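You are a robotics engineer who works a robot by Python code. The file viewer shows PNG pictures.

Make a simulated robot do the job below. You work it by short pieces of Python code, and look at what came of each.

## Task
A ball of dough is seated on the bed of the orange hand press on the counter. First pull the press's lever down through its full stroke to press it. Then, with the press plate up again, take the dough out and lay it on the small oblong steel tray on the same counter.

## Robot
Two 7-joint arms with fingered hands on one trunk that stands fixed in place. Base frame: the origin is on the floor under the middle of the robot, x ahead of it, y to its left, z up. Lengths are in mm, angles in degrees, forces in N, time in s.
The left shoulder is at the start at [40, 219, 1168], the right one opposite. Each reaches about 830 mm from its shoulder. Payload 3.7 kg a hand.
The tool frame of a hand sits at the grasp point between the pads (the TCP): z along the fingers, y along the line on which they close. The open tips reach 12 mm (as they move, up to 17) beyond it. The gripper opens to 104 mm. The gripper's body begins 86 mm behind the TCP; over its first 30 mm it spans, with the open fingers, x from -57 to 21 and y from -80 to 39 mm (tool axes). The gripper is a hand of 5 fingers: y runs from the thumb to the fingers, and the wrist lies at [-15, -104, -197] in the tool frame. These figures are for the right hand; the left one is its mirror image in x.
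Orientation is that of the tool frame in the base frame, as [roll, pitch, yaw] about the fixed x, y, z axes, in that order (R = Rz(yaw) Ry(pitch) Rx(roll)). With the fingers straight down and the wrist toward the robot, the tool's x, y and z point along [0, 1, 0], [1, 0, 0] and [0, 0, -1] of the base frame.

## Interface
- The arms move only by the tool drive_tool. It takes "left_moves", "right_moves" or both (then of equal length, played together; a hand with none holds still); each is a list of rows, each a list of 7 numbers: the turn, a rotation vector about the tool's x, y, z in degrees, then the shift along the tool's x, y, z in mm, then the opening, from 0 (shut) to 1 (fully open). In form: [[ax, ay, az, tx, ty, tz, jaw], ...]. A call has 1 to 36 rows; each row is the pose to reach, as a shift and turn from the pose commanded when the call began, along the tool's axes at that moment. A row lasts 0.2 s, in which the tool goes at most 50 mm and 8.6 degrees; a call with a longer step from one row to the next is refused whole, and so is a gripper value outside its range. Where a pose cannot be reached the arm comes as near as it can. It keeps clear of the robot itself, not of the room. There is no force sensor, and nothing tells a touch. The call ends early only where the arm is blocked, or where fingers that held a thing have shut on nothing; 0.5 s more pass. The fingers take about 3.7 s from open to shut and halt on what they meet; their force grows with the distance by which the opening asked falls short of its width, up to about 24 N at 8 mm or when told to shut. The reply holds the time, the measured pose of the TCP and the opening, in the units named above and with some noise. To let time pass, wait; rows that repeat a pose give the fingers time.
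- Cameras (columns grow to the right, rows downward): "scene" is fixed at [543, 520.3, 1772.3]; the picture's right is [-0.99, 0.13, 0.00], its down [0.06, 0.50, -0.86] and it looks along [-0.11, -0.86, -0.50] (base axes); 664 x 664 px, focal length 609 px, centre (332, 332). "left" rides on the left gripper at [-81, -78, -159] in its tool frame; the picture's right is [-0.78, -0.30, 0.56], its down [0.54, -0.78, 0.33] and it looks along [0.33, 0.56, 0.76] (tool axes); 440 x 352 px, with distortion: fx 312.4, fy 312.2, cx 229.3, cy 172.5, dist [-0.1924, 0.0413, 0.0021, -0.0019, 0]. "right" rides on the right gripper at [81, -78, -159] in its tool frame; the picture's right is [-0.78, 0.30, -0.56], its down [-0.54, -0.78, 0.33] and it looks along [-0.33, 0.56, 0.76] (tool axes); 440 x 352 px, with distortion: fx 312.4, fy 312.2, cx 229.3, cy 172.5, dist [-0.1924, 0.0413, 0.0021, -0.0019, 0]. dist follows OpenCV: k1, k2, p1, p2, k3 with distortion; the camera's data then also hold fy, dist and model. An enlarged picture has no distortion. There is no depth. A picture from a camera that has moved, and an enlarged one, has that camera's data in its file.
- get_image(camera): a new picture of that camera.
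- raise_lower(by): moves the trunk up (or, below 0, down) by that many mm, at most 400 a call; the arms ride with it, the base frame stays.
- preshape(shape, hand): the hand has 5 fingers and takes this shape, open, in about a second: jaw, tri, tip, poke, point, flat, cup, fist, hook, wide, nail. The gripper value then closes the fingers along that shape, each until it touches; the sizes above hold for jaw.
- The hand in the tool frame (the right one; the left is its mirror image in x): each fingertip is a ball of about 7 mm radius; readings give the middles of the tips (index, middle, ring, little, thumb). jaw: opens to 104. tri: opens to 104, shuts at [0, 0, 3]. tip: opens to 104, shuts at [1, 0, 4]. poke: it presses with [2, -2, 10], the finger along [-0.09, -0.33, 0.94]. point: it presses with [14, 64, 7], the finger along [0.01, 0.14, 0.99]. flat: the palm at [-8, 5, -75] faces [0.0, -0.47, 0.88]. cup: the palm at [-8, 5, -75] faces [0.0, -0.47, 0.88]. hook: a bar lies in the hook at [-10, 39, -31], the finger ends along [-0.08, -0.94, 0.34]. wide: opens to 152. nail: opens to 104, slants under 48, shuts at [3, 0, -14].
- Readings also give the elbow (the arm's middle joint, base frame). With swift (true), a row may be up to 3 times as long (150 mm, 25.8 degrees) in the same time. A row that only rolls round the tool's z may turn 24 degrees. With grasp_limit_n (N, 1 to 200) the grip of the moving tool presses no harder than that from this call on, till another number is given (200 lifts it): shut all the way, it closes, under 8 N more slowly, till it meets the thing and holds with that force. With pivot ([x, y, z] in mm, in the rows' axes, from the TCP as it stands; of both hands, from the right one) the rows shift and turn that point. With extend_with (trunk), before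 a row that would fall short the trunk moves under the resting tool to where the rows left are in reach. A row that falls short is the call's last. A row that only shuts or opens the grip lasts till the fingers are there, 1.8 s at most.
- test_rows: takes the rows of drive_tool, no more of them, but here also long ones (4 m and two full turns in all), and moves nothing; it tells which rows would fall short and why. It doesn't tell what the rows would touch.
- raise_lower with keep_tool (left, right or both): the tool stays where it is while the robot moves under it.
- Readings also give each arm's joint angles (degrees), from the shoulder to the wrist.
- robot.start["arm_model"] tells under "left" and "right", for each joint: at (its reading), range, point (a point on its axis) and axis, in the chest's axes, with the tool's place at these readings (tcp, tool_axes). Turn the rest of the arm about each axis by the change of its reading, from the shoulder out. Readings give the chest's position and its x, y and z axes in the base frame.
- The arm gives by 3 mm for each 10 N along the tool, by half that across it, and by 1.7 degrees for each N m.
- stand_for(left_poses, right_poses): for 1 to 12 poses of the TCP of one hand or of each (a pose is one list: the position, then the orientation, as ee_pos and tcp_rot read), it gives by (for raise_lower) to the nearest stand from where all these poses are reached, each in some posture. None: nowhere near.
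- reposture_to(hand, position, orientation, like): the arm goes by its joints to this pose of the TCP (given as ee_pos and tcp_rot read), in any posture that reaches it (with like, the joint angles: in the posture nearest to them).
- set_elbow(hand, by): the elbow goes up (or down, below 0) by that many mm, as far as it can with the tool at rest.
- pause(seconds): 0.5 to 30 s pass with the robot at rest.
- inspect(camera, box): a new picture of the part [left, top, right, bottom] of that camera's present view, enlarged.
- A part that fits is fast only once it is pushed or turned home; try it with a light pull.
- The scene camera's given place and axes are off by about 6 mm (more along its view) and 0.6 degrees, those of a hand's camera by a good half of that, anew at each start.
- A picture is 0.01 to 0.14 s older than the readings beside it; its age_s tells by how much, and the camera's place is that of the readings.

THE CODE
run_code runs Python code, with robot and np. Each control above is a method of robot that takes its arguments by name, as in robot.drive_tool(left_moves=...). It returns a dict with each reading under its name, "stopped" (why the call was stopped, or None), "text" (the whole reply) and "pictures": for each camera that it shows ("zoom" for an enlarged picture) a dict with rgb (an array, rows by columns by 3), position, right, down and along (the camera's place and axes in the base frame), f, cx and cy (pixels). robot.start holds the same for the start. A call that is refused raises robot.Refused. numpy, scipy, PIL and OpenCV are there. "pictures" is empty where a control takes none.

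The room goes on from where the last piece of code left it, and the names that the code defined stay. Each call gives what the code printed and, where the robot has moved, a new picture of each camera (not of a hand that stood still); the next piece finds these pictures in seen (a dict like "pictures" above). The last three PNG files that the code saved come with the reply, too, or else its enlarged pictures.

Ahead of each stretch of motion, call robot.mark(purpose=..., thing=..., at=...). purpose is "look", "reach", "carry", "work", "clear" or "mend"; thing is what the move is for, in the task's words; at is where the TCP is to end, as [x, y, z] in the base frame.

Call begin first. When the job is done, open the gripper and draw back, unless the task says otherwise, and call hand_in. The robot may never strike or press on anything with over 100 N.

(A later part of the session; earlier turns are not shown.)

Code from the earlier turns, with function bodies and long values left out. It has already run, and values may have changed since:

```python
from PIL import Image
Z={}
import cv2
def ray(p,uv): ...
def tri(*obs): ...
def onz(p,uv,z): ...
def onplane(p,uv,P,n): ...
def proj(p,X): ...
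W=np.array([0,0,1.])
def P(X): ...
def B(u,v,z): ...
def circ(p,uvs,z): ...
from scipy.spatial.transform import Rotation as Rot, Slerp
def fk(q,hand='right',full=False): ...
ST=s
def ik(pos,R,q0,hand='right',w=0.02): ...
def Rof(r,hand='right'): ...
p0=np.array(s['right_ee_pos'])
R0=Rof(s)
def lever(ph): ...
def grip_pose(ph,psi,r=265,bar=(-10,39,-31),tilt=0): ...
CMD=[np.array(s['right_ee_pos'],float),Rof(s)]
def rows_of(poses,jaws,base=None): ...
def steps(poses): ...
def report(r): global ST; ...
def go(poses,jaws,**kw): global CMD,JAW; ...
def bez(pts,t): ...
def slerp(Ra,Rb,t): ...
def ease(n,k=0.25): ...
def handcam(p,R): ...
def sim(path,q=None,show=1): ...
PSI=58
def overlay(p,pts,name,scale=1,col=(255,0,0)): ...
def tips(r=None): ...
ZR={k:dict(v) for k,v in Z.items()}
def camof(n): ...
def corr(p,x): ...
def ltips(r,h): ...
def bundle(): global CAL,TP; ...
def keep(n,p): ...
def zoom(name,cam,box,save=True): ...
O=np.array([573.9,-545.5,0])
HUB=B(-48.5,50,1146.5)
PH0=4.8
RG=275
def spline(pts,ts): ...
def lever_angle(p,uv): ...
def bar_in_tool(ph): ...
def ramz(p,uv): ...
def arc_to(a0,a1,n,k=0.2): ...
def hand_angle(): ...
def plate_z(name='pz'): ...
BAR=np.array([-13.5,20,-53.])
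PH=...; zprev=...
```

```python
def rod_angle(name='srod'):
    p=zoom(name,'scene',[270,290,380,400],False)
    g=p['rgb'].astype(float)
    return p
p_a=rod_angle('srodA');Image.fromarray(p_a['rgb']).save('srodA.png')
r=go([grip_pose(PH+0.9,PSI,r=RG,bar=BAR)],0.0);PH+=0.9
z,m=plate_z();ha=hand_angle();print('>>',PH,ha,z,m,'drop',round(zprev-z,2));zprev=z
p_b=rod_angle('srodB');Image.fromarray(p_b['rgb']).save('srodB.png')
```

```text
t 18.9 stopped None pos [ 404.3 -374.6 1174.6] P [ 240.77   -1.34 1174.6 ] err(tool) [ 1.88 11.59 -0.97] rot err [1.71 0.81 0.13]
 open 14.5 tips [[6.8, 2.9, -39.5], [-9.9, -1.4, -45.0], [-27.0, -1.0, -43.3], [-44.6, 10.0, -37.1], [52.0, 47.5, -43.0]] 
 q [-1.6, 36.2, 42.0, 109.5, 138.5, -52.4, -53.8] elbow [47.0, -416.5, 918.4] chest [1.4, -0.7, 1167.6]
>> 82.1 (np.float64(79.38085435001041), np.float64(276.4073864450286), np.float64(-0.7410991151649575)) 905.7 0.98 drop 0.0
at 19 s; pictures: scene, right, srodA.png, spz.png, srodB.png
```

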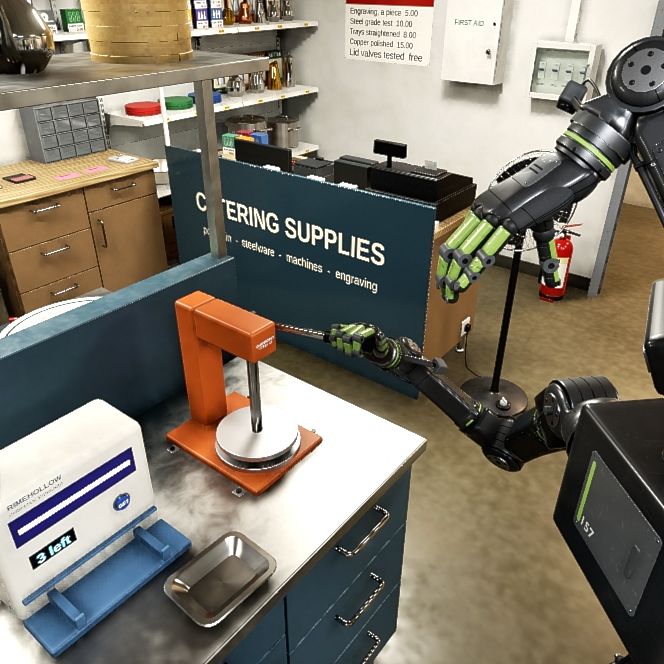

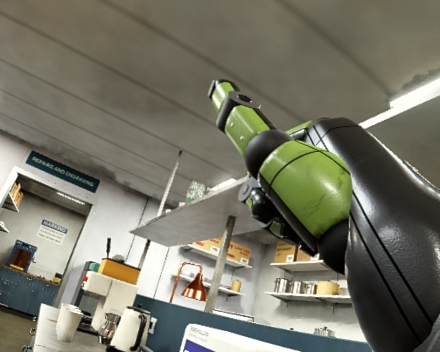

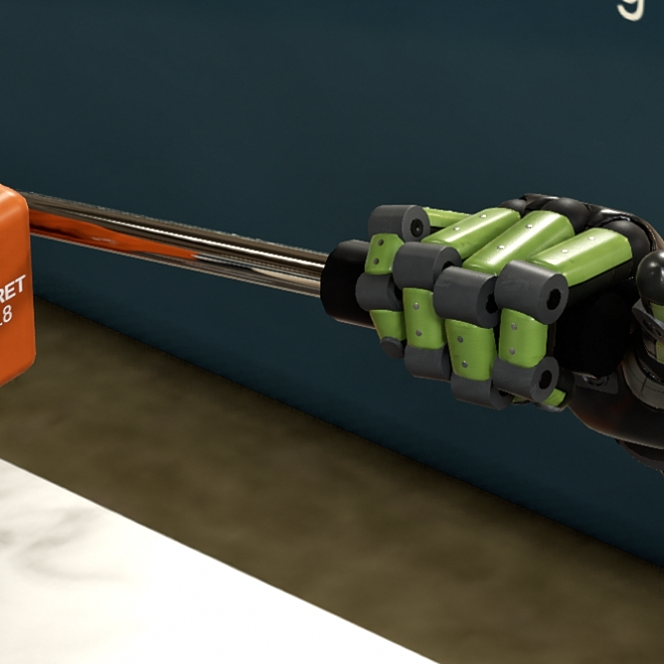

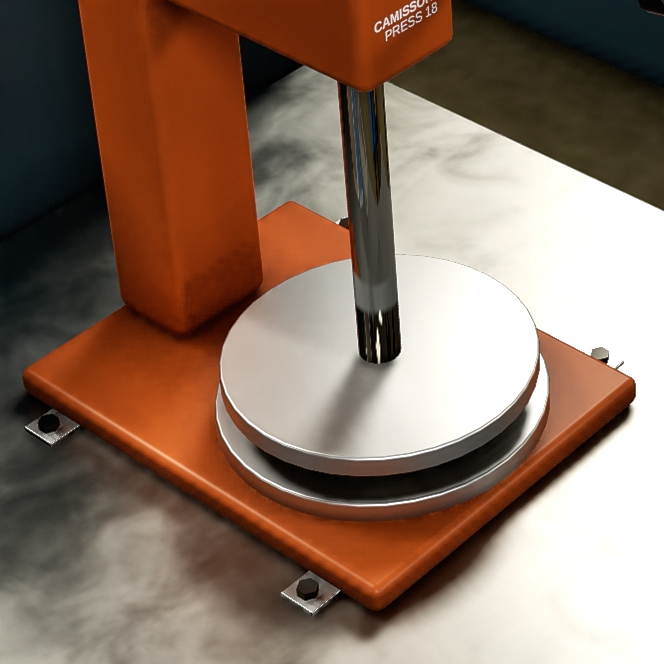

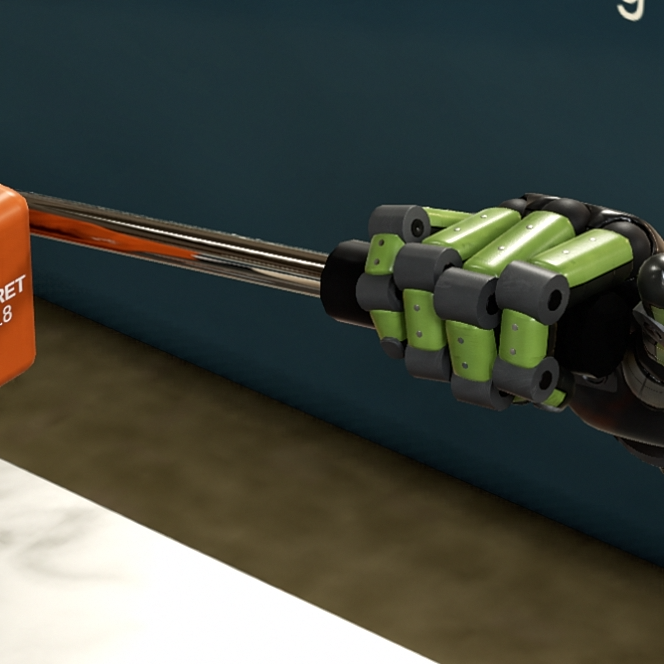

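```python
print(lever_angle('srodB',(320,272)))
BAR=np.array([-13,20,-52.])
arc=arc_to(PH,5.5,16);print(steps(arc))
tt=robot.test_rows(right_moves=rows_of(arc,0.0))['text'];print(tt)
print('predicted tips',[arc[-1][0]+arc[-1][1]@np.array(t) for t in ST['right_fingertips']])
if 'every row is in reach' in tt:
    robot.mark(purpose='work',thing="press's lever",at=[float(x) for x in arc[-1][0]])
    r=go(arc,0.0);PH=5.5
    print(hand_angle(),plate_z())
    zoom('s13','scene',[210,130,330,250]);zoom('s14','scene',[205,385,310,490]);
```

```text
(np.float64(80.51231536343957), np.float64(197.9923400680941))
(np.float64(30.166905248803875), np.float64(5.984375000000007))
every row is in reach
right fingertips at the last pose, as now bent (base frame): [[549.0, -574.0, 1439.0], [543.0, -575.0, 1422.0], [546.0, -576.0, 1405.0], [559.0, -579.0, 1388.0], [577.0, -602.0, 1489.0]]
predicted tips [array([ 548.3 , -574.61, 1438.23]), array([ 542.59, -577.08, 1421.23]), array([ 545.17, -577.22, 1404.23]), array([ 558.7 , -580.91, 1387.73]), array([ 576.45, -603.31, 1487.51])]
t 22.6 stopped None pos [ 575.1 -542.9 1432.6] P [   0.99   -2.69 1432.6 ] err(tool) [1.53 1.8  2.05] rot err [ 0.28  0.47 -0.61]
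 open 12.4 tips [[6.8, -0.2, -41.3], [-9.9, -3.7, -46.1], [-27.0, -1.5, -45.2], [-44.4, 9.4, -37.1], [53.4, 47.7, -41.7]] 
 q [-40.5, 112.2, 66.8, 50.3, 146.8, -41.0, 36.5] elbow [132.9, -507.4, 1267.2] chest [2.2, -3.6, 1168.4]
(np.float64(5.079174431478219), np.float64(276.32595358836966), np.float64(-2.3995186583707686)) (np.float64(997.3), 0.95)
at 23 s; pictures: scene, right, spz.png, s13.png, s14.png
```

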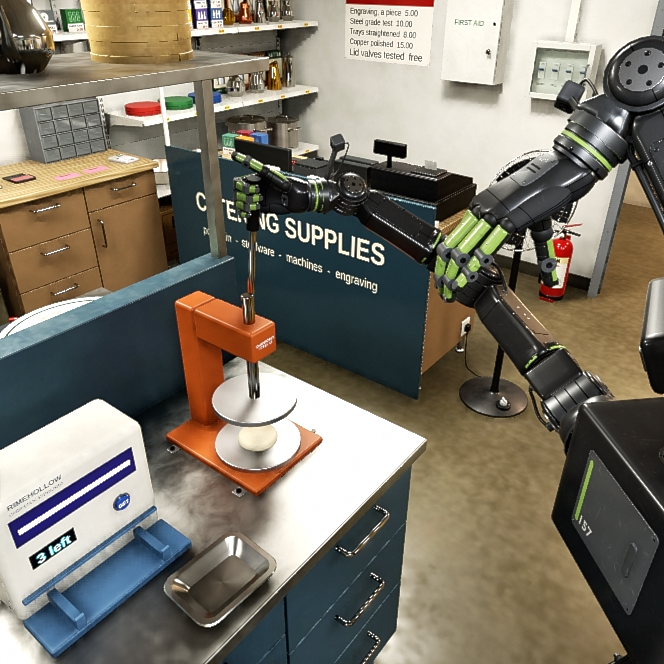

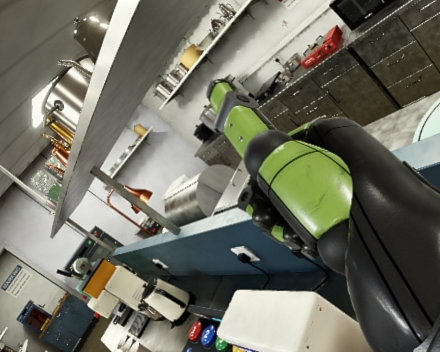

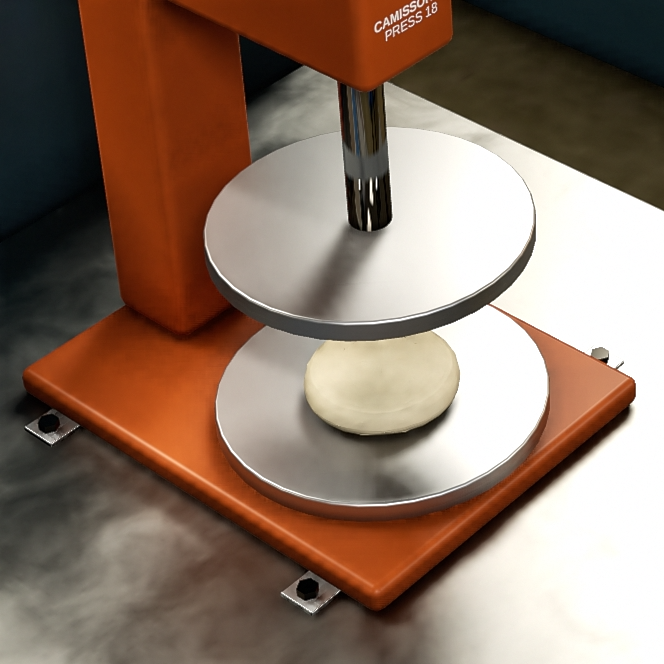

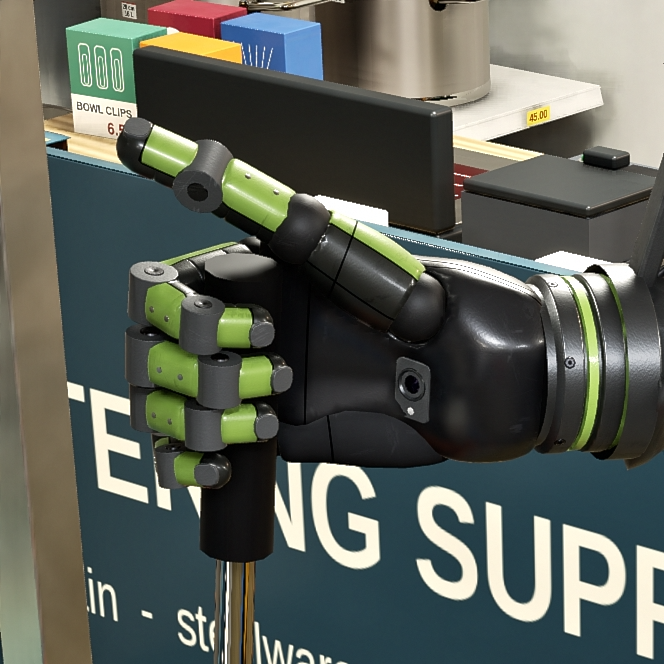

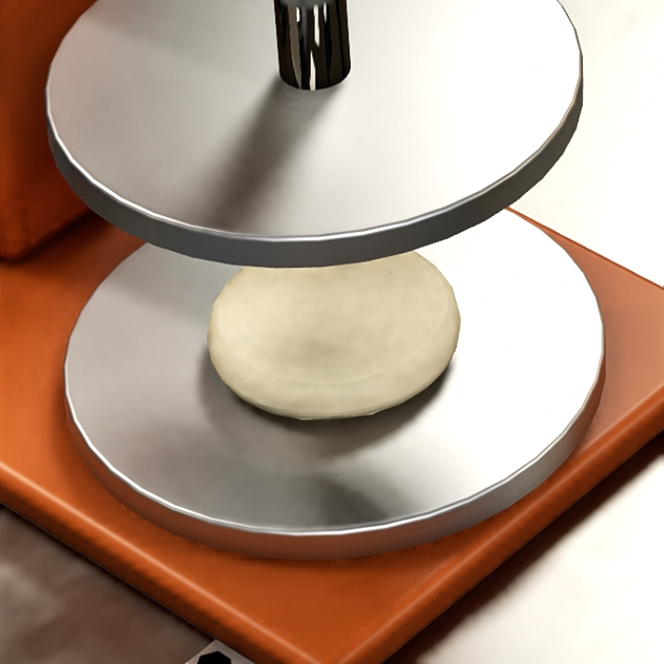

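```python
dpts=[(208,340),(216,303),(240,272),(425,258),(452,290),(461,322),(452,357),(420,391),(370,413),(310,418),(255,402),(222,374)]
for z in (884,887,890): print('dough',z,circ('s14',dpts,z))
lp=[(65,370),(85,440),(150,495),(250,528),(350,533),(450,508),(540,450),(597,375),(605,330),(580,265),(520,213),(140,246),(85,300)]
for z in (876,878,880): print('lower',z,circ('s14',lp,z))
up=[(46,95),(70,160),(150,215),(290,238),(420,218),(520,168),(578,100),(583,60),(562,5),(75,25)]
for z in (995,997.3,1000): print('upper',z,circ('s14',up,z))
upb=[(70,185),(150,242),(290,267),(420,246),(520,196),(575,130)]
for z in (983,985,987): print('upper bottom',z,circ('s14',upb,z))
# tray
print('floor corners')
for a,b,c in [((395,212),(268,262),(250,183)),((500,303),(190,264),(236,238)),((288,485),(166,153),(128,224)),((181,386),(243,153),(146,172))]:
    X,e=tri(('s3',a),('r1',b),('l0',c));print(P(X),e)
print('inner rim corners')
for a,b,c in [((390,124),(299,274),(274,157)),((565,258),(178,276),(246,251)),((272,514),(144,119),(102,229)),((103,358),(266,122),(134,143))]:
    X,e=tri(('s3',a),('r1',b),('l0',c));print(P(X),e)
for z in (866,870):
    print(z,'outer',[P(onz('s3',uv,z))[:2] for uv in [(220,217),(510,160),(450,420),(150,470)]],'inner',[P(onz('s3',uv,z))[:2] for uv in [(240,228),(490,178),(430,407),(170,455)]])
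print('floor',[P(onz('s3',uv,850))[:2] for uv in [(285,293),(450,252),(400,400),(225,445)]])
print('blue shelf corner',P(tri(('s3',(196,148)),('r1',(343,212)),('l0',(235,108)))[0]))
print('counter edge',P(onz('s3',(500,480),850)),P(onz('l0',(220,292),850)),P(onz('r1',(95,175),850)))
zoom('l1','left',[100,100,320,276]);zoom('h2','scene',[430,160,590,320]);
```

```text
dough 884 (array([-1.3 ,  1.83, 45.93]), np.float64(2.118694019292441))
dough 887 (array([ 1.31, -0.64, 45.78]), np.float64(2.111523068390362))
dough 890 (array([ 3.93, -3.11, 45.62]), np.float64(2.1043546055043123))
lower 876 (array([-1.82,  1.99, 94.8 ]), np.float64(1.8253719745670338))
lower 878 (array([-0.09,  0.35, 94.59]), np.float64(1.8212910174330403))
lower 880 (array([ 1.64, -1.28, 94.38]), np.float64(1.8172103298152535))
upper 995 (array([-2.07,  2.78, 89.77]), np.float64(0.807880041050538))
upper 997.3 (array([ 0.22,  0.61, 89.51]), np.float64(0.805484335421184))
upper 1000 (array([ 2.91, -1.93, 89.19]), np.float64(0.8026719165760454))
upper bottom 983 (array([-3.46,  3.43, 90.27]), np.float64(0.23770120951408558))
upper bottom 985 (array([-1.49,  1.57, 90.04]), np.float64(0.23709752300787557))
upper bottom 987 (array([ 0.48, -0.29, 89.81]), np.float64(0.2364939560730761))
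floor corners
[ 164.19 -238.9   849.89] [0.4, 1.3, 1.6]
[ 224.4  -241.95  848.45] [0.8, 2.9, 3.4]
[ 219.46 -344.29  849.67] [0.1, 0.2, 0.3]
[ 157.99 -341.35  849.93] [1.0, 1.5, 1.0]
inner rim corners
[ 145.4  -219.63  867.06] [1.5, 3.9, 2.7]
[ 243.63 -224.53  870.39] [0.8, 1.9, 2.0]
[ 235.46 -363.2   869.57] [0.3, 1.3, 1.5]
[ 136.76 -358.    868.21] [2.7, 2.1, 2.3]
866 outer [array([ 124.32, -289.84]), array([ 192.37, -202.32]), array([ 255.42, -298.28]), array([ 187.17, -376.76])] inner [array([ 134.16, -288.57]), array([ 192.31, -213.33]), array([ 246.09, -298.93]), array([ 188.11, -368.6 ])]
870 outer [array([ 127.18, -291.78]), array([ 194.93, -204.64]), array([ 257.71, -300.19]), array([ 189.76, -378.31])] inner [array([ 136.98, -290.52]), array([ 194.87, -215.6 ]), array([ 248.41, -300.83]), array([ 190.69, -370.19])]
floor [array([ 158.79, -290.35]), array([ 194.53, -238.79]), array([ 226.15, -296.  ]), array([ 190.16, -347.47])]
blue shelf corner [  89.03 -271.31  861.95]
counter edge [ 277.3  -296.91  850.  ] [ 279.2  -239.78  850.  ] [ 277.83 -327.1   850.  ]
at 23 s; pictures: l1.png, h2.png
```

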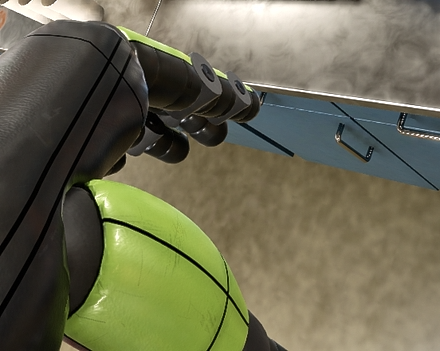

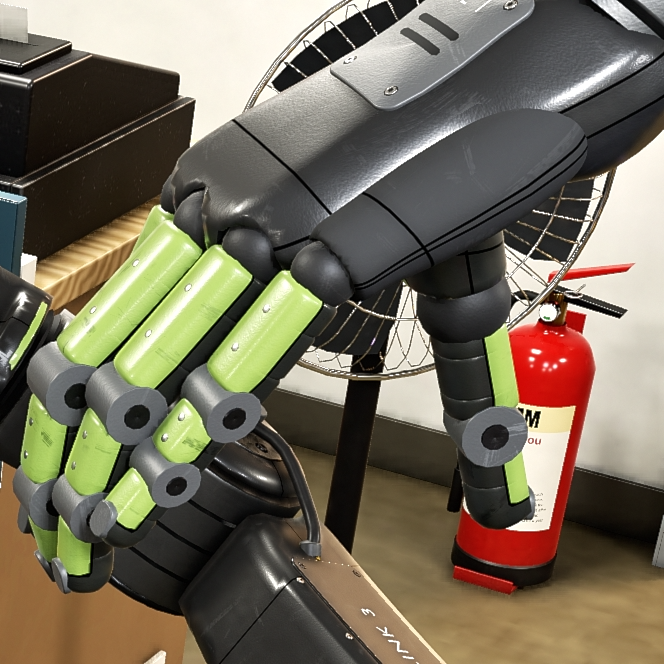

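```python
pl=np.array(ST['left_ee_pos']);Rl=Rof(ST,'left');MX=np.array([-1,1,1])
for n,uv,x in [('lit MCP',(322,270),47),('lit PIP',(233,418),54),('lit DIP',(175,486),52),('lit tip',(127,525),43),('ring MCP',(250,255),28),('ring PIP',(137,416),37),('ring DIP',(100,520),36),('ring tip',(87,567),28),('mid PIP',(78,396),19),('mid DIP',(52,502),19),('th IP',(494,437),9),('th MCP',(463,305),-3),('th tip',(497,500),0),('hypo end',(555,150),42)]:
    print(n,MX*(Rl.T@(onplane('h2',uv,pl+Rl[:,0]*x,Rl[:,0])-pl)))
def caps(a,b,ra,rb,n=5): return [np.r_[np.array(a)*(1-t)+np.array(b)*t,ra*(1-t)+rb*t] for t in np.linspace(0,1,n)]
def chain(pts,rs): 
    o=[]
    for i in range(len(pts)-1): o+=caps(pts[i],pts[i+1],rs[i],rs[i+1])
    return o
def hand_model(dy=0):
    # dy: each side closed by dy mm at the tips
    def cl(pts,sg): return [np.array(p)+np.array([0,-sg*dy*f,0]) for p,f in zip(pts,(0,.45,.75,1))]
    H={}
    H['index']=chain(cl([(13,31,-84),(10,44,-43),(8,52,-17),(6,59,3)],1),[10,10,9,7.5])
    H['middle']=chain(cl([(-8,35,-82),(-9,60,-45),(-10,64,-17),(-11,59,4)],1),[10,10,9,7.5])
    H['ring']=chain(cl([(-28,31,-83),(-28,54,-47),(-28,61,-21),(-28,60,0)],1),[10,10,9,7.5])
    H['little']=chain(cl([(-47,21,-86),(-45.5,40,-55),(-44,50,-36),(-43,57,-19)],1),[10,10,9,7])
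    H['thumb']=chain(cl([(8,-31,-95),(4,-45,-51),(2,-55,-21),(0,-60,2)],-1),[15,12,10.5,8.5])
    pal=[]
    for x in (-44,-25,-5,10): pal+=caps((x,20,-89),(x*0.85-2,-32,-118),14,18)
    H['palm']=pal
    H['flange']=caps((-15,-62,-138),(-15,-80,-163),38,36,3)
    H['wrist']=[np.array([-15,-104,-197,45.])]
    H['cam']=caps((81,-78,-159),(88,-90,-176),22,24,2)+caps((20,-75,-155),(70,-80,-165),8,8,4)
    return {k:np.array(v,float) for k,v in H.items()}
def draw(pn,p,R,H,name,mir=False):
    c=Z[pn];im=np.ascontiguousarray(c['rgb']).copy()
    for k,S_ in H.items():
        for s_ in S_:
            X=p+R@(s_[:3]*(MX if mir else 1));uv=proj(c,X);rr=s_[3]*c['f']/((X-c['position'])@c['along'])
            cv2.circle(im,(int(uv[0]),int(uv[1])),int(rr),(255,0,0),1)
    Image.fromarray(im).save(name+'.png')
draw('h2',pl,Rl,hand_model(),'o1',True);draw('h1',p0,R0,hand_model(),'o2')
```

```text
lit MCP [-47.    19.29 -80.37]
lit PIP [-54.    38.07 -48.46]
lit DIP [-52.    48.89 -31.13]
lit tip [-43.    55.93 -17.17]
ring MCP [-28.    28.79 -77.39]
ring PIP [-37.    54.48 -42.4 ]
ring DIP [-36.    60.18 -15.33]
ring tip [-28.    59.26   1.36]
mid PIP [-19.    63.11 -40.21]
mid DIP [-19.    66.83 -12.38]
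th IP [ -9.   -49.73 -19.14]
th MCP [  3.   -41.09 -50.1 ]
th tip [ -0.   -58.83   3.17]
hypo end [ -42.    -32.93 -104.36]
at 23 s; pictures: o1.png, o2.png
```

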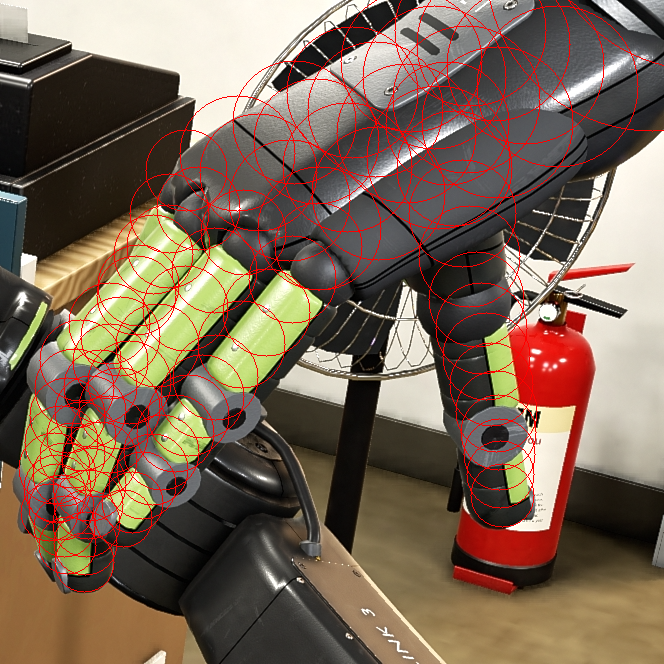

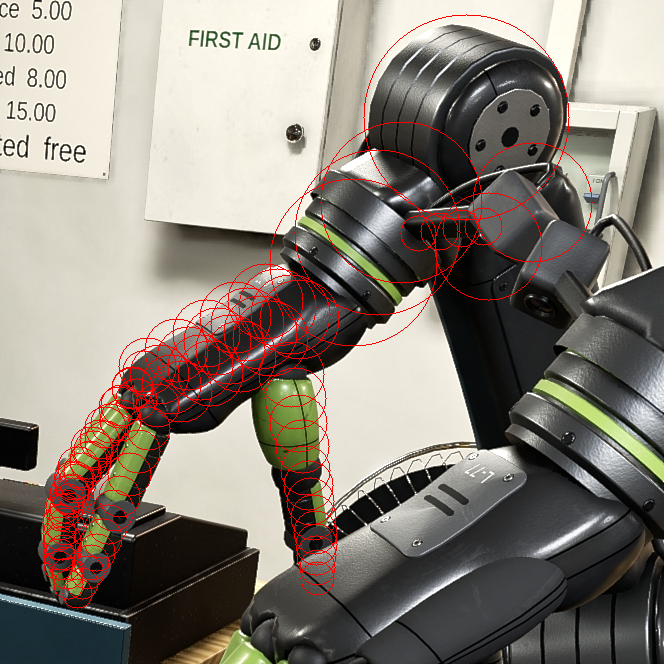

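```python
def hand_model(dy=0,dl=None):
    def cl(pts,sg,d=dy): return [np.array(p)+np.array([0,-sg*d*f,0]) for p,f in zip(pts,(0,.45,.75,1))]
    H={};dl=dy if dl is None else dl
    H['index']=chain(cl([(13,30,-81),(10,43,-41),(8,51,-16),(6,59,3)],1,dl),[10,10,9,7.5])
    H['middle']=chain(cl([(-8,33,-78),(-9,62,-41),(-10,65,-13),(-11,59,4)],1),[10,10,9,7.5])
    H['ring']=chain(cl([(-28,29,-78),(-28,55,-43),(-28,61,-16),(-28,60,0)],1),[10,10,9,7.3])
    H['little']=chain(cl([(-47,20,-82),(-45.5,39,-50),(-44,50,-33),(-43,57,-19)],1,dl),[10,9,8,7])
    H['thumb']=chain(cl([(8,-31,-95),(4,-43,-51),(2,-52,-20),(0,-60,2)],-1),[15,12,10.5,8.5])
    pal=[]
    for x in (-44,-25,-5,10): pal+=caps((x,18,-86),(x*0.85-2,-34,-115),14,18)
    H['palm']=pal
    H['flange']=caps((-15,-62,-138),(-15,-80,-163),38,36,3)
    H['wrist']=[np.array([-15,-104,-197,45.])]
    H['cam']=caps((81,-78,-159),(88,-90,-176),22,24,2)+caps((20,-75,-155),(70,-80,-165),8,8,4)
    return {k:np.array(v,float) for k,v in H.items()}
def sd_cyl(Q,c,r,z0,z1):
    a=np.hypot(Q[:,0]-c[0],Q[:,1]-c[1])-r;b=np.maximum(z0-Q[:,2],Q[:,2]-z1)
    return np.minimum(np.maximum(a,b),0)+np.hypot(np.maximum(a,0),np.maximum(b,0))
def sd_box(Q,lo,hi):
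    d=np.maximum(np.array(lo)-Q,Q-np.array(hi));return np.minimum(d.max(1),0)+np.linalg.norm(np.maximum(d,0),axis=1)
TC=np.array([192.,-292.5]);TA=np.radians(-3)
def tray_pts():
    g=np.mgrid[-66:66.1:2,-88:88.1:2].reshape(2,-1).T
    d=np.abs(g)-np.array([33.5-6,54.5-6]);sd=np.linalg.norm(np.maximum(d,0),axis=1)+np.minimum(d.max(1),0)-6
    k=sd<32.5;g=g[k];z=850+np.clip(sd[k]/22.5,0,1)*18.5
    c,s_=np.cos(TA),np.sin(TA)
    return np.c_[TC[0]+c*g[:,0]-s_*g[:,1],TC[1]+s_*g[:,0]+c*g[:,1],z]
from scipy.spatial import cKDTree
TT=cKDTree(tray_pts())
def sd_seg(Q,a,b,r):
    a=np.array(a);b=np.array(b);t=np.clip((Q-a)@(b-a)/((b-a)@(b-a)),0,1);return np.linalg.norm(Q-a-t[:,None]*(b-a),axis=1)-r
OBS={'upper':lambda Q:sd_cyl(Q,(0,0),90,988,1000),'lower':lambda Q:sd_cyl(Q,(0,0),94.5,860,878),'base':lambda Q:sd_box(Q,(-175,-110,848),(103,110,867)),
 'col':lambda Q:sd_box(Q,(-175,-38,848),(-105,38,1185)),'head':lambda Q:sd_box(Q,(-120,-36,1112),(40,62,1181)),'counter':lambda Q:sd_box(Q,(-350,-2000,0),(286,258,850)),
 'tray':lambda Q:TT.query(Q)[0],'machine':lambda Q:sd_box(Q,(-200,-560,848),(30,-265,1100)),'blue':lambda Q:sd_box(Q,(0,-560,848),(95,-268,895)),
 'dough':lambda Q:sd_cyl(Q,(0.5,0.3),37.5,886,886)-8,
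 'lever':lambda Q:np.minimum(sd_seg(Q,P(HUB),P(HUB+210*lever(PH0)[0]),7),sd_seg(Q,P(HUB+212*lever(PH0)[0]),P(HUB+298*lever(PH0)[0]),13))}
def clear(p,R,H,obs=None):
    out={}
    for o in obs or OBS:
        best=(1e9,'')
        for k,S_ in H.items():
            d=(OBS[o](P(p+S_[:,:3]@R.T))-S_[:,3]).min()
            if d<best[0]: best=(round(float(d),1),k)
        out[o]=best
    return out
def Rgrip(head,th,roll):
    Rb=np.array([[0,0,1],[0,-1,0],[1,0,0.]]).T
    return Rot.from_euler('z',head,degrees=True).as_matrix()@Rot.from_euler('x',-roll,degrees=True).as_matrix()@Rot.from_euler('y',th,degrees=True).as_matrix()@Rb
TIPS=np.array([[6,50,3],[-11,50,4],[-28,51,0],[-43,45,-18],[0,-51,2.]])
for th_ in (26,30,34,38,42):
    for roll in np.arange(0,25,0.25):
        R=Rgrip(0,th_,roll);h=(TIPS@R.T)[:,2]
        if h[4]-1<=min(h[2],h[3]+0.3): break
    mid=R@(TIPS[2]+TIPS[4])/2
    p=B(0.5,0.3,0)-mid;p[2]=878+9.5-h[4]
    print(th_,roll,'tip heights',h+p[2]-878,'fw',(TIPS@R.T)[:,0]+p[0]-O[0],clear(p,R,hand_model(),['upper','lower','base','dough']))
```

```text
26 16.75 tip heights [43.35 28.3  15.64  8.55  9.5 ] fw [ 10.     3.45  -7.6  -30.36   6.47] {'upper': (21.1, 'palm'), 'lower': (-1.6, 'thumb'), 'base': (9.4, 'thumb'), 'dough': (4.4, 'thumb')}
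30 15.25 tip heights [40.6  25.91 13.9   8.47  9.5 ] fw [ 11.17   3.53  -8.43 -31.52   7.3 ] {'upper': (16.6, 'palm'), 'lower': (-1.4, 'thumb'), 'base': (9.6, 'thumb'), 'dough': (4.7, 'thumb')}
34 13.75 tip heights [37.79 23.56 12.28  8.55  9.5 ] fw [ 12.28   3.6   -9.22 -32.53   8.09] {'upper': (10.8, 'palm'), 'lower': (-1.1, 'thumb'), 'base': (9.9, 'thumb'), 'dough': (4.8, 'thumb')}
38 12.0 tip heights [34.52 20.82 10.33  8.36  9.5 ] fw [ 13.32   3.65  -9.97 -33.39   8.84] {'upper': (4.0, 'palm'), 'lower': (-0.9, 'thumb'), 'base': (10.1, 'thumb'), 'dough': (4.9, 'thumb')}
42 10.5 tip heights [31.63 18.55  8.94  8.73  9.5 ] fw [ 14.3    3.67 -10.68 -34.09   9.55] {'upper': (-2.3, 'palm'), 'lower': (-0.6, 'thumb'), 'base': (10.4, 'thumb'), 'dough': (5.1, 'thumb')}
at 23 s; pictures: none, as the robot has not moved
```

```python
TH,ROLL=35,13.25
def dough_in_tool(th_=TH,roll=ROLL,fw=2):
    R=Rgrip(0,th_,roll);h=(TIPS@R.T)[:,2];mid=R@(TIPS[2]+TIPS[4])/2
    c=mid+np.array([fw,0,0]);c[2]=h[4]-10+8
    return R.T@c
DT=dough_in_tool();print(DT)
def dpose(c,head,tilt=0,tilt2=0):
    R=Rgrip(head,TH,ROLL)
    ax=np.array([-np.sin(np.radians(head-9)),np.cos(np.radians(head-9)),0])
    R=Rot.from_rotvec(np.cross(ax,W)*np.radians(tilt2)).as_matrix()@Rot.from_rotvec(ax*np.radians(tilt)).as_matrix()@R
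    return c-R@DT,R
DC=B(0.5,0.3,886);TRAYC=B(*TC,864)
def pose6(p,R): return [float(x) for x in np.r_[p,Rot.from_matrix(R).as_euler('xyz',degrees=True)]]
for head in (-30,-15,0,15,30):
    p,R=dpose(DC,head);q,e=ik(p,R,[20,40,30,70,130,-30,30],w=0.03);f=fk(q,full=True)[2]
    print('press',head,q.round(),round(e,1),P(f[3]).round(),P(f[5]).round(),clear(p,R,hand_model(),['upper','col','head']))
for head in (-40,-30,-20,-10,0,20,45):
    p,R=dpose(TRAYC,head);q,e=ik(p,R,[40,20,30,50,130,-60,30],w=0.03);f=fk(q,full=True)[2]
    print('tray',head,q.round(),round(e,1),P(f[3]).round(),P(f[5]).round(),clear(p,R,hand_model(9),['tray']),clear(p,R,hand_model(2),['tray']),clear(*dpose(TRAYC,head,8),hand_model(2),['tray']))
    print('    ',robot.stand_for(right_poses=[pose6(p,R)])['text'][:200])
```

```text
[-15.31  -0.71   4.36]
press -30 [ 33.   2.  24.  75. 109.  62. -63.] 0.1 [460.  24. 913.] [193. -81. 975.] {'upper': (9.0, 'palm'), 'col': (74.2, 'index'), 'head': (92.2, 'cam')}
press -15 [ 21.  23.   4.  85. 141.  66. -63.] 0.1 [432. 147. 903.] [207. -28. 975.] {'upper': (9.0, 'palm'), 'col': (61.6, 'index'), 'head': (95.0, 'cam')}
press 0 [ 45. -14.  67.  90. -11. -30.  20.] 0.1 [488. -57. 954.] [207.  27. 975.] {'upper': (9.0, 'palm'), 'col': (52.1, 'index'), 'head': (101.2, 'cam')}
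press 15 [ 23.   7.  41.  90.   8. -41.  39.] 0.1 [473.  85. 886.] [194.  79. 975.] {'upper': (9.0, 'palm'), 'col': (45.8, 'index'), 'head': (102.8, 'cam')}
press 30 [ 13.  28.  27.  84.  37. -38.  38.] 0.1 [441. 200. 902.] [167. 126. 975.] {'upper': (9.0, 'palm'), 'col': (40.8, 'middle'), 'head': (97.0, 'cam')}
tray -40 [ 65. -21.   6.   8.  98.  96. -12.] 15.9 [ 487. -129. 1061.] [ 377. -383.  962.] {'tray': (0.3, 'little')} {'tray': (-0.4, 'thumb')} {'tray': (-0.1, 'thumb')}
     by: None
tray -30 [ 55. -23.  10.  26.  87.  90. -24.] 0.1 [ 514. -117. 1014.] [ 384. -373.  953.] {'tray': (3.3, 'little')} {'tray': (0.3, 'thumb')} {'tray': (0.5, 'thumb')}
     by: -200.0
tray -20 [ 41. -23.   3.  50.  89.  80. -39.] 0.1 [547. -88. 960.] [ 395. -339.  953.] {'tray': (1.9, 'little')} {'tray': (-0.7, 'little')} {'tray': (2.2, 'little')}
     by: -200.0
tray -10 [ 32. -23.   2.  64.  92.  69. -49.] 0.1 [571. -65. 932.] [ 400. -303.  953.] {'tray': (1.6, 'little')} {'tray': (-0.5, 'little')} {'tray': (2.4, 'little')}
     by: -200.0
tray 0 [ 26. -23.   3.  75.  98.  57. -60.] 0.1 [589. -46. 915.] [ 399. -266.  953.] {'tray': (2.6, 'little')} {'tray': (-0.9, 'thumb')} {'tray': (-0.6, 'thumb')}
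     by: -100.0
tray 20 [ 20.  -2. -13.  89. -47. -54. 106.] 0.1 [527.  44. 878.] [ 377. -197.  953.] {'tray': (-3.8, 'thumb')} {'tray': (-7.5, 'thumb')} {'tray': (-7.7, 'thumb')}
     by: 0.0
tray 45 [ 23. -21.  26.  93.   9. -40.  18.] 0.1 [589. -24. 900.] [ 320. -128.  953.] {'tray': (-7.6, 'thumb')} {'tray': (-8.6, 'thumb')} {'tray': (-8.3, 'thumb')}
     by: 0.0
at 23 s; pictures: scene
```

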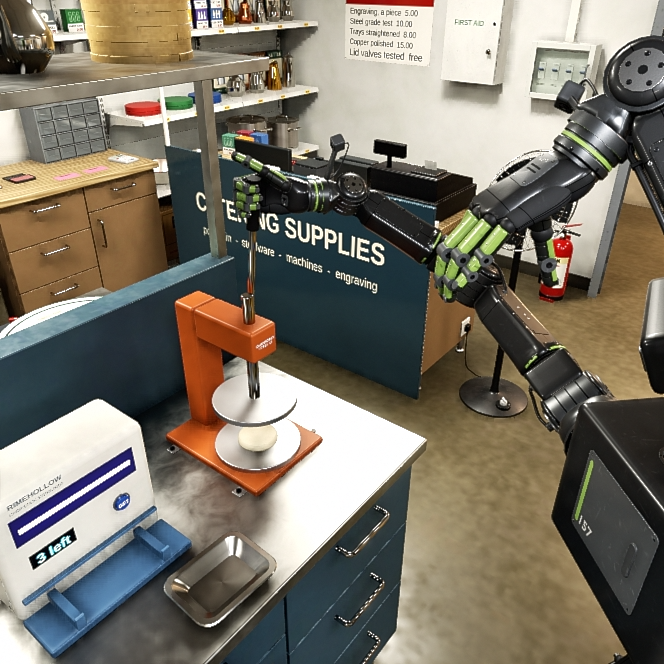

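```python
for head in (-5,0,5,10,15):
    for tilt in (0,6):
        p,R=dpose(B(TC[0],TC[1]+3,868),head,tilt)
        print(head,tilt,clear(p,R,hand_model(9,18),['tray']),clear(p,R,hand_model(2),['tray']),robot.stand_for(right_poses=[pose6(p,R),pose6(p+W*60,R),pose6(*dpose(DC,10))])['text'][:100])
b0=CMD[1].T@(HUB+RG*lever(PH0)[0]-CMD[0]);print(b0)
ts=ease(11,0.15)
bars=spline([b0,(-11,16,-55),(-10,3,-49),(-10,-5,-34),(-10,-4,-5),(-10,6,36)],ts)
unseat=[grip_pose(PH0,78+(PSI-78)*(1-t)**1.5,r=RG,bar=b) for t,b in zip(ts,bars)]
HEAD=10
FW=np.array([np.cos(np.radians(HEAD-9)),np.sin(np.radians(HEAD-9)),0])
stage=dpose(DC-FW*125+W*14,HEAD);print(P(stage[0]),P(unseat[-1][0]))
down=[(bez([unseat[-1][0],B(90,150,1420),B(180,150,1150),B(170,160,920),stage[0]],t),slerp(unseat[-1][1],stage[1],t)) for t in ease(18,0.15)]
q=sim(unseat+down,show=2)
route=unseat[3::4]+[unseat[-1]]+down[1::2]+[dpose(DC,HEAD),dpose(DC-FW*110+W*5,HEAD),dpose(B(170,-80,915),8),dpose(B(*TC,905),5),dpose(B(*TC,868),5,4)]
print(robot.test_rows(right_moves=rows_of(route,1.0))['text'])
sim(route[-5:],q)
```

```text
-5 0 {'tray': (5.6, 'little')} {'tray': (1.2, 'little')} by: -100.0
-5 6 {'tray': (7.9, 'little')} {'tray': (3.4, 'little')} by: -100.0
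0 0 {'tray': (5.8, 'little')} {'tray': (2.0, 'little')} by: -100.0
0 6 {'tray': (6.9, 'thumb')} {'tray': (2.5, 'thumb')} by: -100.0
5 0 {'tray': (4.5, 'thumb')} {'tray': (-0.2, 'thumb')} by: 0.0
5 6 {'tray': (4.8, 'thumb')} {'tray': (0.1, 'thumb')} by: 0.0
10 0 {'tray': (2.6, 'thumb')} {'tray': (-2.3, 'thumb')} by: 0.0
10 6 {'tray': (2.8, 'thumb')} {'tray': (-2.1, 'thumb')} by: 0.0
15 0 {'tray': (0.9, 'thumb')} {'tray': (-4.3, 'thumb')} by: 0.0
15 6 {'tray': (1.1, 'thumb')} {'tray': (-4.0, 'thumb')} by: 0.0
[-13.02  23.35 -52.23]
[ 86.75  84.22 914.81] [  -8.96   82.92 1429.18]
1 [  -2.   -3. 1431.] [-40. 112.  66.  50. 145. -41.  39.] 0.0 elbow [ 336.  281. 1268.] wrist [  91.  200. 1408.]
3 [ -26.    4. 1431.] [-40. 114.  64.  48. 143. -36.  41.] 0.0 elbow [ 335.  275. 1272.] wrist [  86.  196. 1406.]
5 [ -34.   27. 1431.] [-35. 111.  59.  52. 136. -32.  47.] 0.0 elbow [ 342.  290. 1270.] wrist [  95.  208. 1405.]
7 [ -28.   50. 1431.] [-26. 107.  52.  59. 124. -29.  59.] 0.1 elbow [ 353.  314. 1261.] wrist [ 114.  221. 1404.]
9 [ -16.   71. 1430.] [-18. 103.  48.  66. 110. -30.  70.] 0.0 elbow [ 362.  334. 1247.] wrist [ 134.  234. 1402.]
11 [  -9.   83. 1429.] [-14. 101.  47.  69. 104. -32.  74.] 0.0 elbow [ 366.  342. 1236.] wrist [ 144.  243. 1401.]
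13 [  10.   95. 1424.] [ -8.  96.  48.  75.  93. -38.  80.] 0.0 elbow [ 370.  353. 1215.] wrist [ 167.  253. 1402.]
15 [  56.  119. 1382.] [ -3.  83.  57.  92.  74. -54.  86.] 0.0 elbow [ 376.  363. 1143.] wrist [ 221.  270. 1375.]
17 [  97.  134. 1306.] [ -6.  67.  65. 109.  65. -65.  85.] 0.0 elbow [ 396.  359. 1063.] wrist [ 270.  276. 1315.]
19 [ 127.  143. 1212.] [-12.  51.  68. 122.  58. -67.  81.] 0.0 elbow [445. 351. 988.] wrist [ 307.  273. 1235.]
21 [ 144.  144. 1114.] [-18.  36.  64. 129.  50. -61.  75.] 0.0 elbow [512. 336. 932.] wrist [ 330.  262. 1150.]
23 [ 145.  138. 1024.] [-20.  25.  56. 129.  39. -52.  69.] 0.0 elbow [565. 312. 901.] wrist [ 337.  242. 1073.]
25 [131. 123. 955.] [-17.  18.  47. 123.  26. -46.  66.] 0.0 elbow [579. 277. 881.] wrist [ 327.  212. 1016.]
27 [102.  98. 919.] [ -9.  15.  40. 117.  13. -46.  65.] 0.0 elbow [560. 234. 867.] wrist [301. 171. 990.]
29 [ 87.  84. 915.] [ -4.  15.  38. 114.   8. -47.  65.] 0.0 elbow [545. 215. 865.] wrist [287. 152. 989.]
every row is in reach
right fingertips at the last pose, as now bent (base frame): [[622.0, -193.0, 914.0], [608.0, -194.0, 904.0], [599.0, -200.0, 890.0], [595.0, -215.0, 874.0], [655.0, -229.0, 960.0]]
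1 [ -0.  -6. 901.] [ 17.  14.  29.  91.  -5. -41.  65.] 0.0 elbow [470. 129. 882.] wrist [200.  62. 975.]
2 [ 76.  73. 906.] [ -1.  14.  37. 111.   6. -46.  64.] 0.0 elbow [539. 201. 863.] wrist [276. 141. 980.]
3 [169. -86. 930.] [  7. -14.  19. 122. -31. -51.  68.] 0.1 elbow [616.  55. 864.] wrist [ 371.  -25. 1004.]
4 [ 191. -298.  920.] [ 26. -21.   1.  84. -72. -57. 107.] 0.2 elbow [585. -40. 911.] wrist [ 396. -248.  994.]
5 [ 190. -299.  882.] [ 26. -21.   2.  80. -72. -57. 108.] 0.0 elbow [582. -38. 910.] wrist [ 391. -253.  970.]
at 23 s; pictures: scene
```

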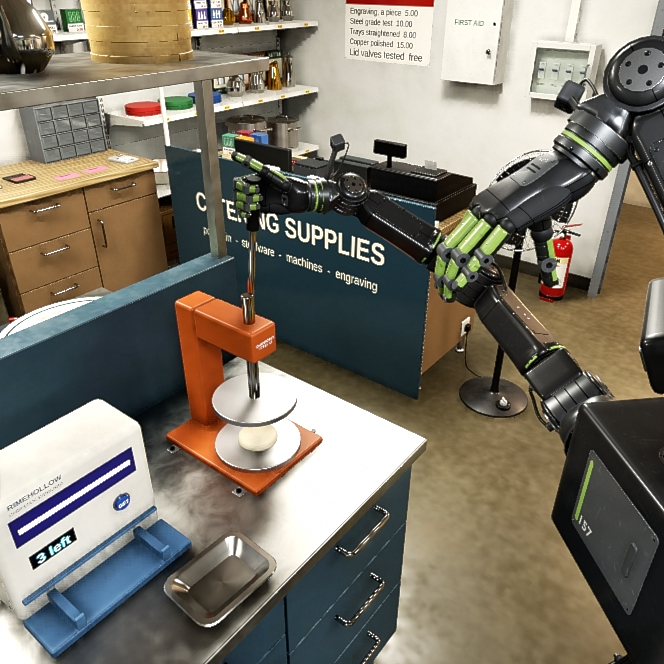

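```python
def hook_model():
    H=hand_model()
    H['index']=np.array(chain([(13,30,-81),(10,60,-52),(9,52,-27),(8,33,-16)],[10,10,9,7.5]))
    H['middle']=np.array(chain([(-8,33,-78),(-9,64,-46),(-10,57,-19),(-10,37,-10)],[10,10,9,7.5]))
    H['ring']=np.array(chain([(-28,29,-78),(-28,59,-50),(-28,52,-25),(-28,32,-15)],[10,10,9,7.5]))
    H['little']=np.array(chain([(-47,20,-82),(-46,44,-53),(-46,40,-35),(-46,21,-30)],[10,9,8,7]))
    H['thumb']=np.array(chain([(8,-31,-93),(30,4,-72),(41,34,-53),(50,49,-42)],[15,12,10.5,8.5]))
    return H
stage=dpose(DC-FW*135+W*14,HEAD)
down=[(bez([unseat[-1][0],B(60,150,1420),B(130,140,1200),B(150,150,925),stage[0]],t),slerp(unseat[-1][1],stage[1],t)) for t in ease(19,0.15)]
HK=hook_model()
for p,R in unseat: print(clear(p,R,HK,['lever']))
for p,R in down: print(P(p).round(),clear(p,R,HK,['lever','head','upper','lower','counter']))
print(steps(unseat+down))
robot.mark(purpose='clear',thing="press's lever",at=[float(x) for x in unseat[-1][0]])
r=go([tuple(CMD)],1.0)
zoom('s13','scene',[210,130,330,250]);
```

```text
{'lever': (-4.4, 'little')}
{'lever': (-0.6, 'thumb')}
{'lever': (5.9, 'thumb')}
{'lever': (6.2, 'little')}
{'lever': (7.7, 'little')}
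{'lever': (11.7, 'little')}
{'lever': (17.5, 'ring')}
{'lever': (21.3, 'ring')}
{'lever': (27.1, 'middle')}
{'lever': (32.7, 'middle')}
{'lever': (35.0, 'middle')}
[  -6.   86. 1429.] {'lever': (37.1, 'middle'), 'head': (204.4, 'little'), 'upper': (378.4, 'little'), 'lower': (498.3, 'palm'), 'counter': (507.1, 'wrist')}
[   3.   94. 1425.] {'lever': (44.1, 'middle'), 'head': (204.5, 'little'), 'upper': (376.4, 'little'), 'lower': (497.6, 'little'), 'counter': (507.7, 'wrist')}
[  18.  105. 1414.] {'lever': (57.1, 'middle'), 'head': (199.9, 'little'), 'upper': (368.1, 'little'), 'lower': (488.7, 'little'), 'counter': (503.2, 'wrist')}
[  34.  115. 1394.] {'lever': (72.8, 'middle'), 'head': (188.2, 'little'), 'upper': (351.7, 'little'), 'lower': (471.5, 'little'), 'counter': (490.3, 'wrist')}
[  50.  123. 1366.] {'lever': (88.4, 'middle'), 'head': (171.3, 'little'), 'upper': (329.0, 'little'), 'lower': (447.6, 'little'), 'counter': (469.3, 'little')}
[  65.  129. 1332.] {'lever': (106.0, 'middle'), 'head': (152.4, 'little'), 'upper': (301.2, 'little'), 'lower': (418.3, 'little'), 'counter': (437.2, 'little')}
[  79.  134. 1294.] {'lever': (124.2, 'middle'), 'head': (132.1, 'ring'), 'upper': (269.8, 'little'), 'lower': (384.6, 'little'), 'counter': (400.1, 'little')}
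[  91.  137. 1251.] {'lever': (137.6, 'middle'), 'head': (115.2, 'ring'), 'upper': (236.6, 'little'), 'lower': (348.0, 'little'), 'counter': (359.2, 'little')}
[ 102.  138. 1206.] {'lever': (149.7, 'middle'), 'head': (103.6, 'middle'), 'upper': (203.6, 'little'), 'lower': (309.8, 'little'), 'counter': (315.9, 'little')}
[ 111.  138. 1159.] {'lever': (160.0, 'middle'), 'head': (105.3, 'index'), 'upper': (170.0, 'ring'), 'lower': (271.4, 'little'), 'counter': (271.2, 'little')}
[ 117.  137. 1113.] {'lever': (169.0, 'middle'), 'head': (107.6, 'index'), 'upper': (139.3, 'ring'), 'lower': (234.5, 'little'), 'counter': (226.7, 'little')}
[ 122.  135. 1068.] {'lever': (174.2, 'thumb'), 'head': (110.8, 'index'), 'upper': (114.0, 'middle'), 'lower': (198.0, 'ring'), 'counter': (183.7, 'little')}
[ 123.  132. 1026.] {'lever': (178.6, 'thumb'), 'head': (111.7, 'thumb'), 'upper': (95.3, 'middle'), 'lower': (164.2, 'ring'), 'counter': (143.7, 'little')}
[122. 127. 988.] {'lever': (186.6, 'thumb'), 'head': (115.6, 'thumb'), 'upper': (85.4, 'index'), 'lower': (135.1, 'ring'), 'counter': (108.2, 'little')}
[118. 120. 957.] {'lever': (194.6, 'thumb'), 'head': (123.6, 'thumb'), 'upper': (77.8, 'index'), 'lower': (109.6, 'middle'), 'counter': (78.8, 'little')}
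[111. 111. 933.] {'lever': (199.1, 'thumb'), 'head': (130.3, 'thumb'), 'upper': (65.2, 'thumb'), 'lower': (86.5, 'middle'), 'counter': (57.1, 'little')}
[103. 101. 919.] {'lever': (197.7, 'thumb'), 'head': (131.7, 'thumb'), 'upper': (50.3, 'thumb'), 'lower': (69.2, 'middle'), 'counter': (45.8, 'little')}
[ 96.  94. 915.] {'lever': (193.8, 'thumb'), 'head': (129.7, 'thumb'), 'upper': (39.9, 'thumb'), 'lower': (60.1, 'middle'), 'counter': (42.9, 'little')}
[ 94.  91. 915.] {'lever': (191.9, 'thumb'), 'head': (128.4, 'thumb'), 'upper': (36.2, 'thumb'), 'lower': (57.3, 'middle'), 'counter': (42.7, 'little')}
(np.float64(47.33372284410594), np.float64(2.906472133035256))
t 23.9 stopped None pos [ 572.6 -542.4 1432.8] P [   3.11   -1.28 1432.8 ] err(tool) [ 1.93 -0.39  0.79] rot err [ 0.3   0.08 -0.41]
 open 39.8 tips [[7.8, 33.2, -16.3], [-10.8, 37.2, -11.4], [-28.6, 30.9, -15.1], [-47.4, 26.9, -28.7], [48.1, 48.5, -41.6]] 
 q [-40.2, 112.4, 66.5, 49.8, 146.4, -41.7, 36.7] elbow [133.9, -505.0, 1268.8] chest [0.4, -4.1, 1168.0]
at 24 s; pictures: scene, right, s13.png
```

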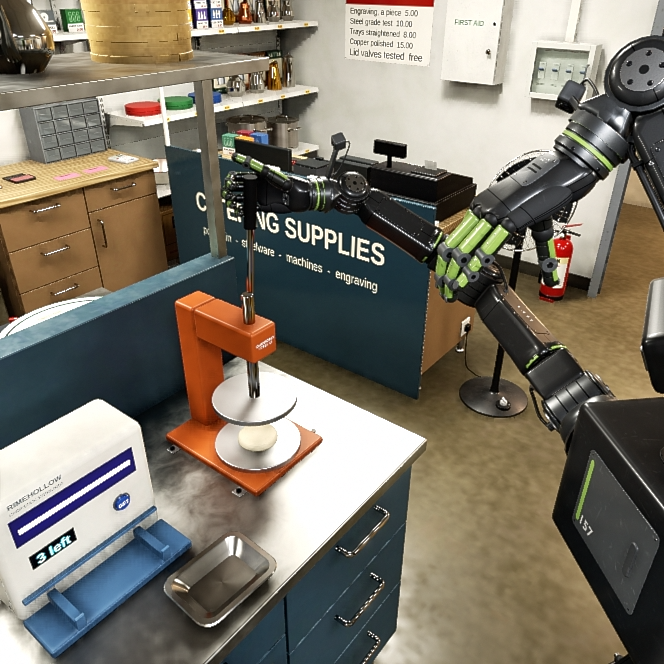

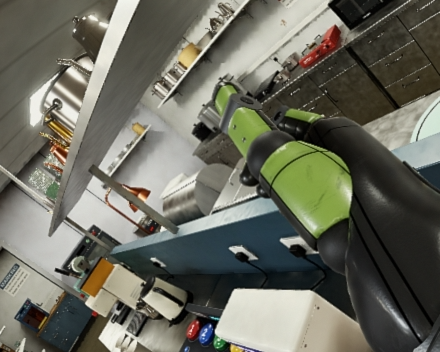

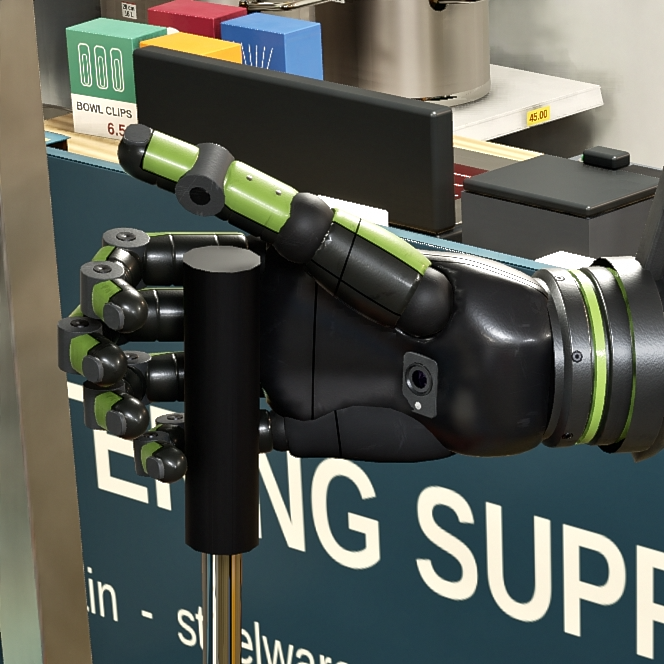

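```python
r=go(unseat,1.0)
if not r['stopped']:
    tt=robot.test_rows(right_moves=rows_of(down,1.0))['text'];print(tt)
    if 'every row is in reach' in tt:
        robot.mark(purpose='reach',thing='dough',at=[float(x) for x in dpose(DC,HEAD)[0]])
        r=go(down,1.0)
        if not r['stopped']:
            report(robot.preshape(shape='jaw',hand='right'))
            zoom('s15','scene',[200,330,400,530]);
```

```text
t 26.4 stopped None pos [ 521.8 -609.1 1429.1] P [  -7.99   81.83 1429.1 ] err(tool) [-0.   -1.24  0.78] rot err [ 0.1  -0.05  0.09]
 open 39.8 tips [[7.8, 33.2, -16.3], [-10.8, 37.2, -11.4], [-28.6, 30.9, -15.1], [-46.9, 20.1, -30.0], [48.3, 47.7, -41.9]] 
 q [-11.6, 101.8, 43.7, 69.0, 104.9, -30.6, 74.7] elbow [68.7, -525.2, 1242.1] chest [0.2, -3.5, 1167.7]
every row is in reach
right fingertips at the last pose, as now bent (base frame): [[439.0, -572.0, 939.0], [436.0, -581.0, 922.0], [421.0, -581.0, 908.0], [397.0, -576.0, 900.0], [443.0, -575.0, 989.0]]
t 31.3 stopped None pos [ 443.9 -543.7  916.4] P [ 93.35  90.49 916.4 ] err(tool) [ 1.86  0.14 -0.14] rot err [-0.    0.11  0.06]
 open 39.8 tips [[7.8, 33.2, -16.3], [-10.8, 37.2, -11.4], [-28.6, 30.9, -15.1], [-46.9, 20.1, -30.0], [48.3, 47.7, -41.9]] 
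 q [-5.2, 14.6, 38.4, 115.6, 8.2, -47.9, 64.9] elbow [27.5, -310.1, 863.3] chest [0.8, -2.5, 1166.4]
t 32.2 stopped None pos [ 443.8 -543.9  916.5] P [ 93.28  90.7  916.5 ] err(tool) [ 1.83  0.34 -0.29] rot err [-0.04 -0.03 -0.13]
 open 97.1 tips [[6.0, 59.5, 3.6], [-10.1, 59.2, 3.7], [-26.7, 57.9, -0.4], [-44.4, 56.0, -19.7], [7.1, -55.8, 3.4]] 
 q [-5.2, 14.6, 38.4, 115.6, 8.2, -47.8, 64.9] elbow [27.5, -310.1, 863.3] chest [0.7, -2.5, 1166.4]
at 32 s; pictures: scene, right, s15.png
```

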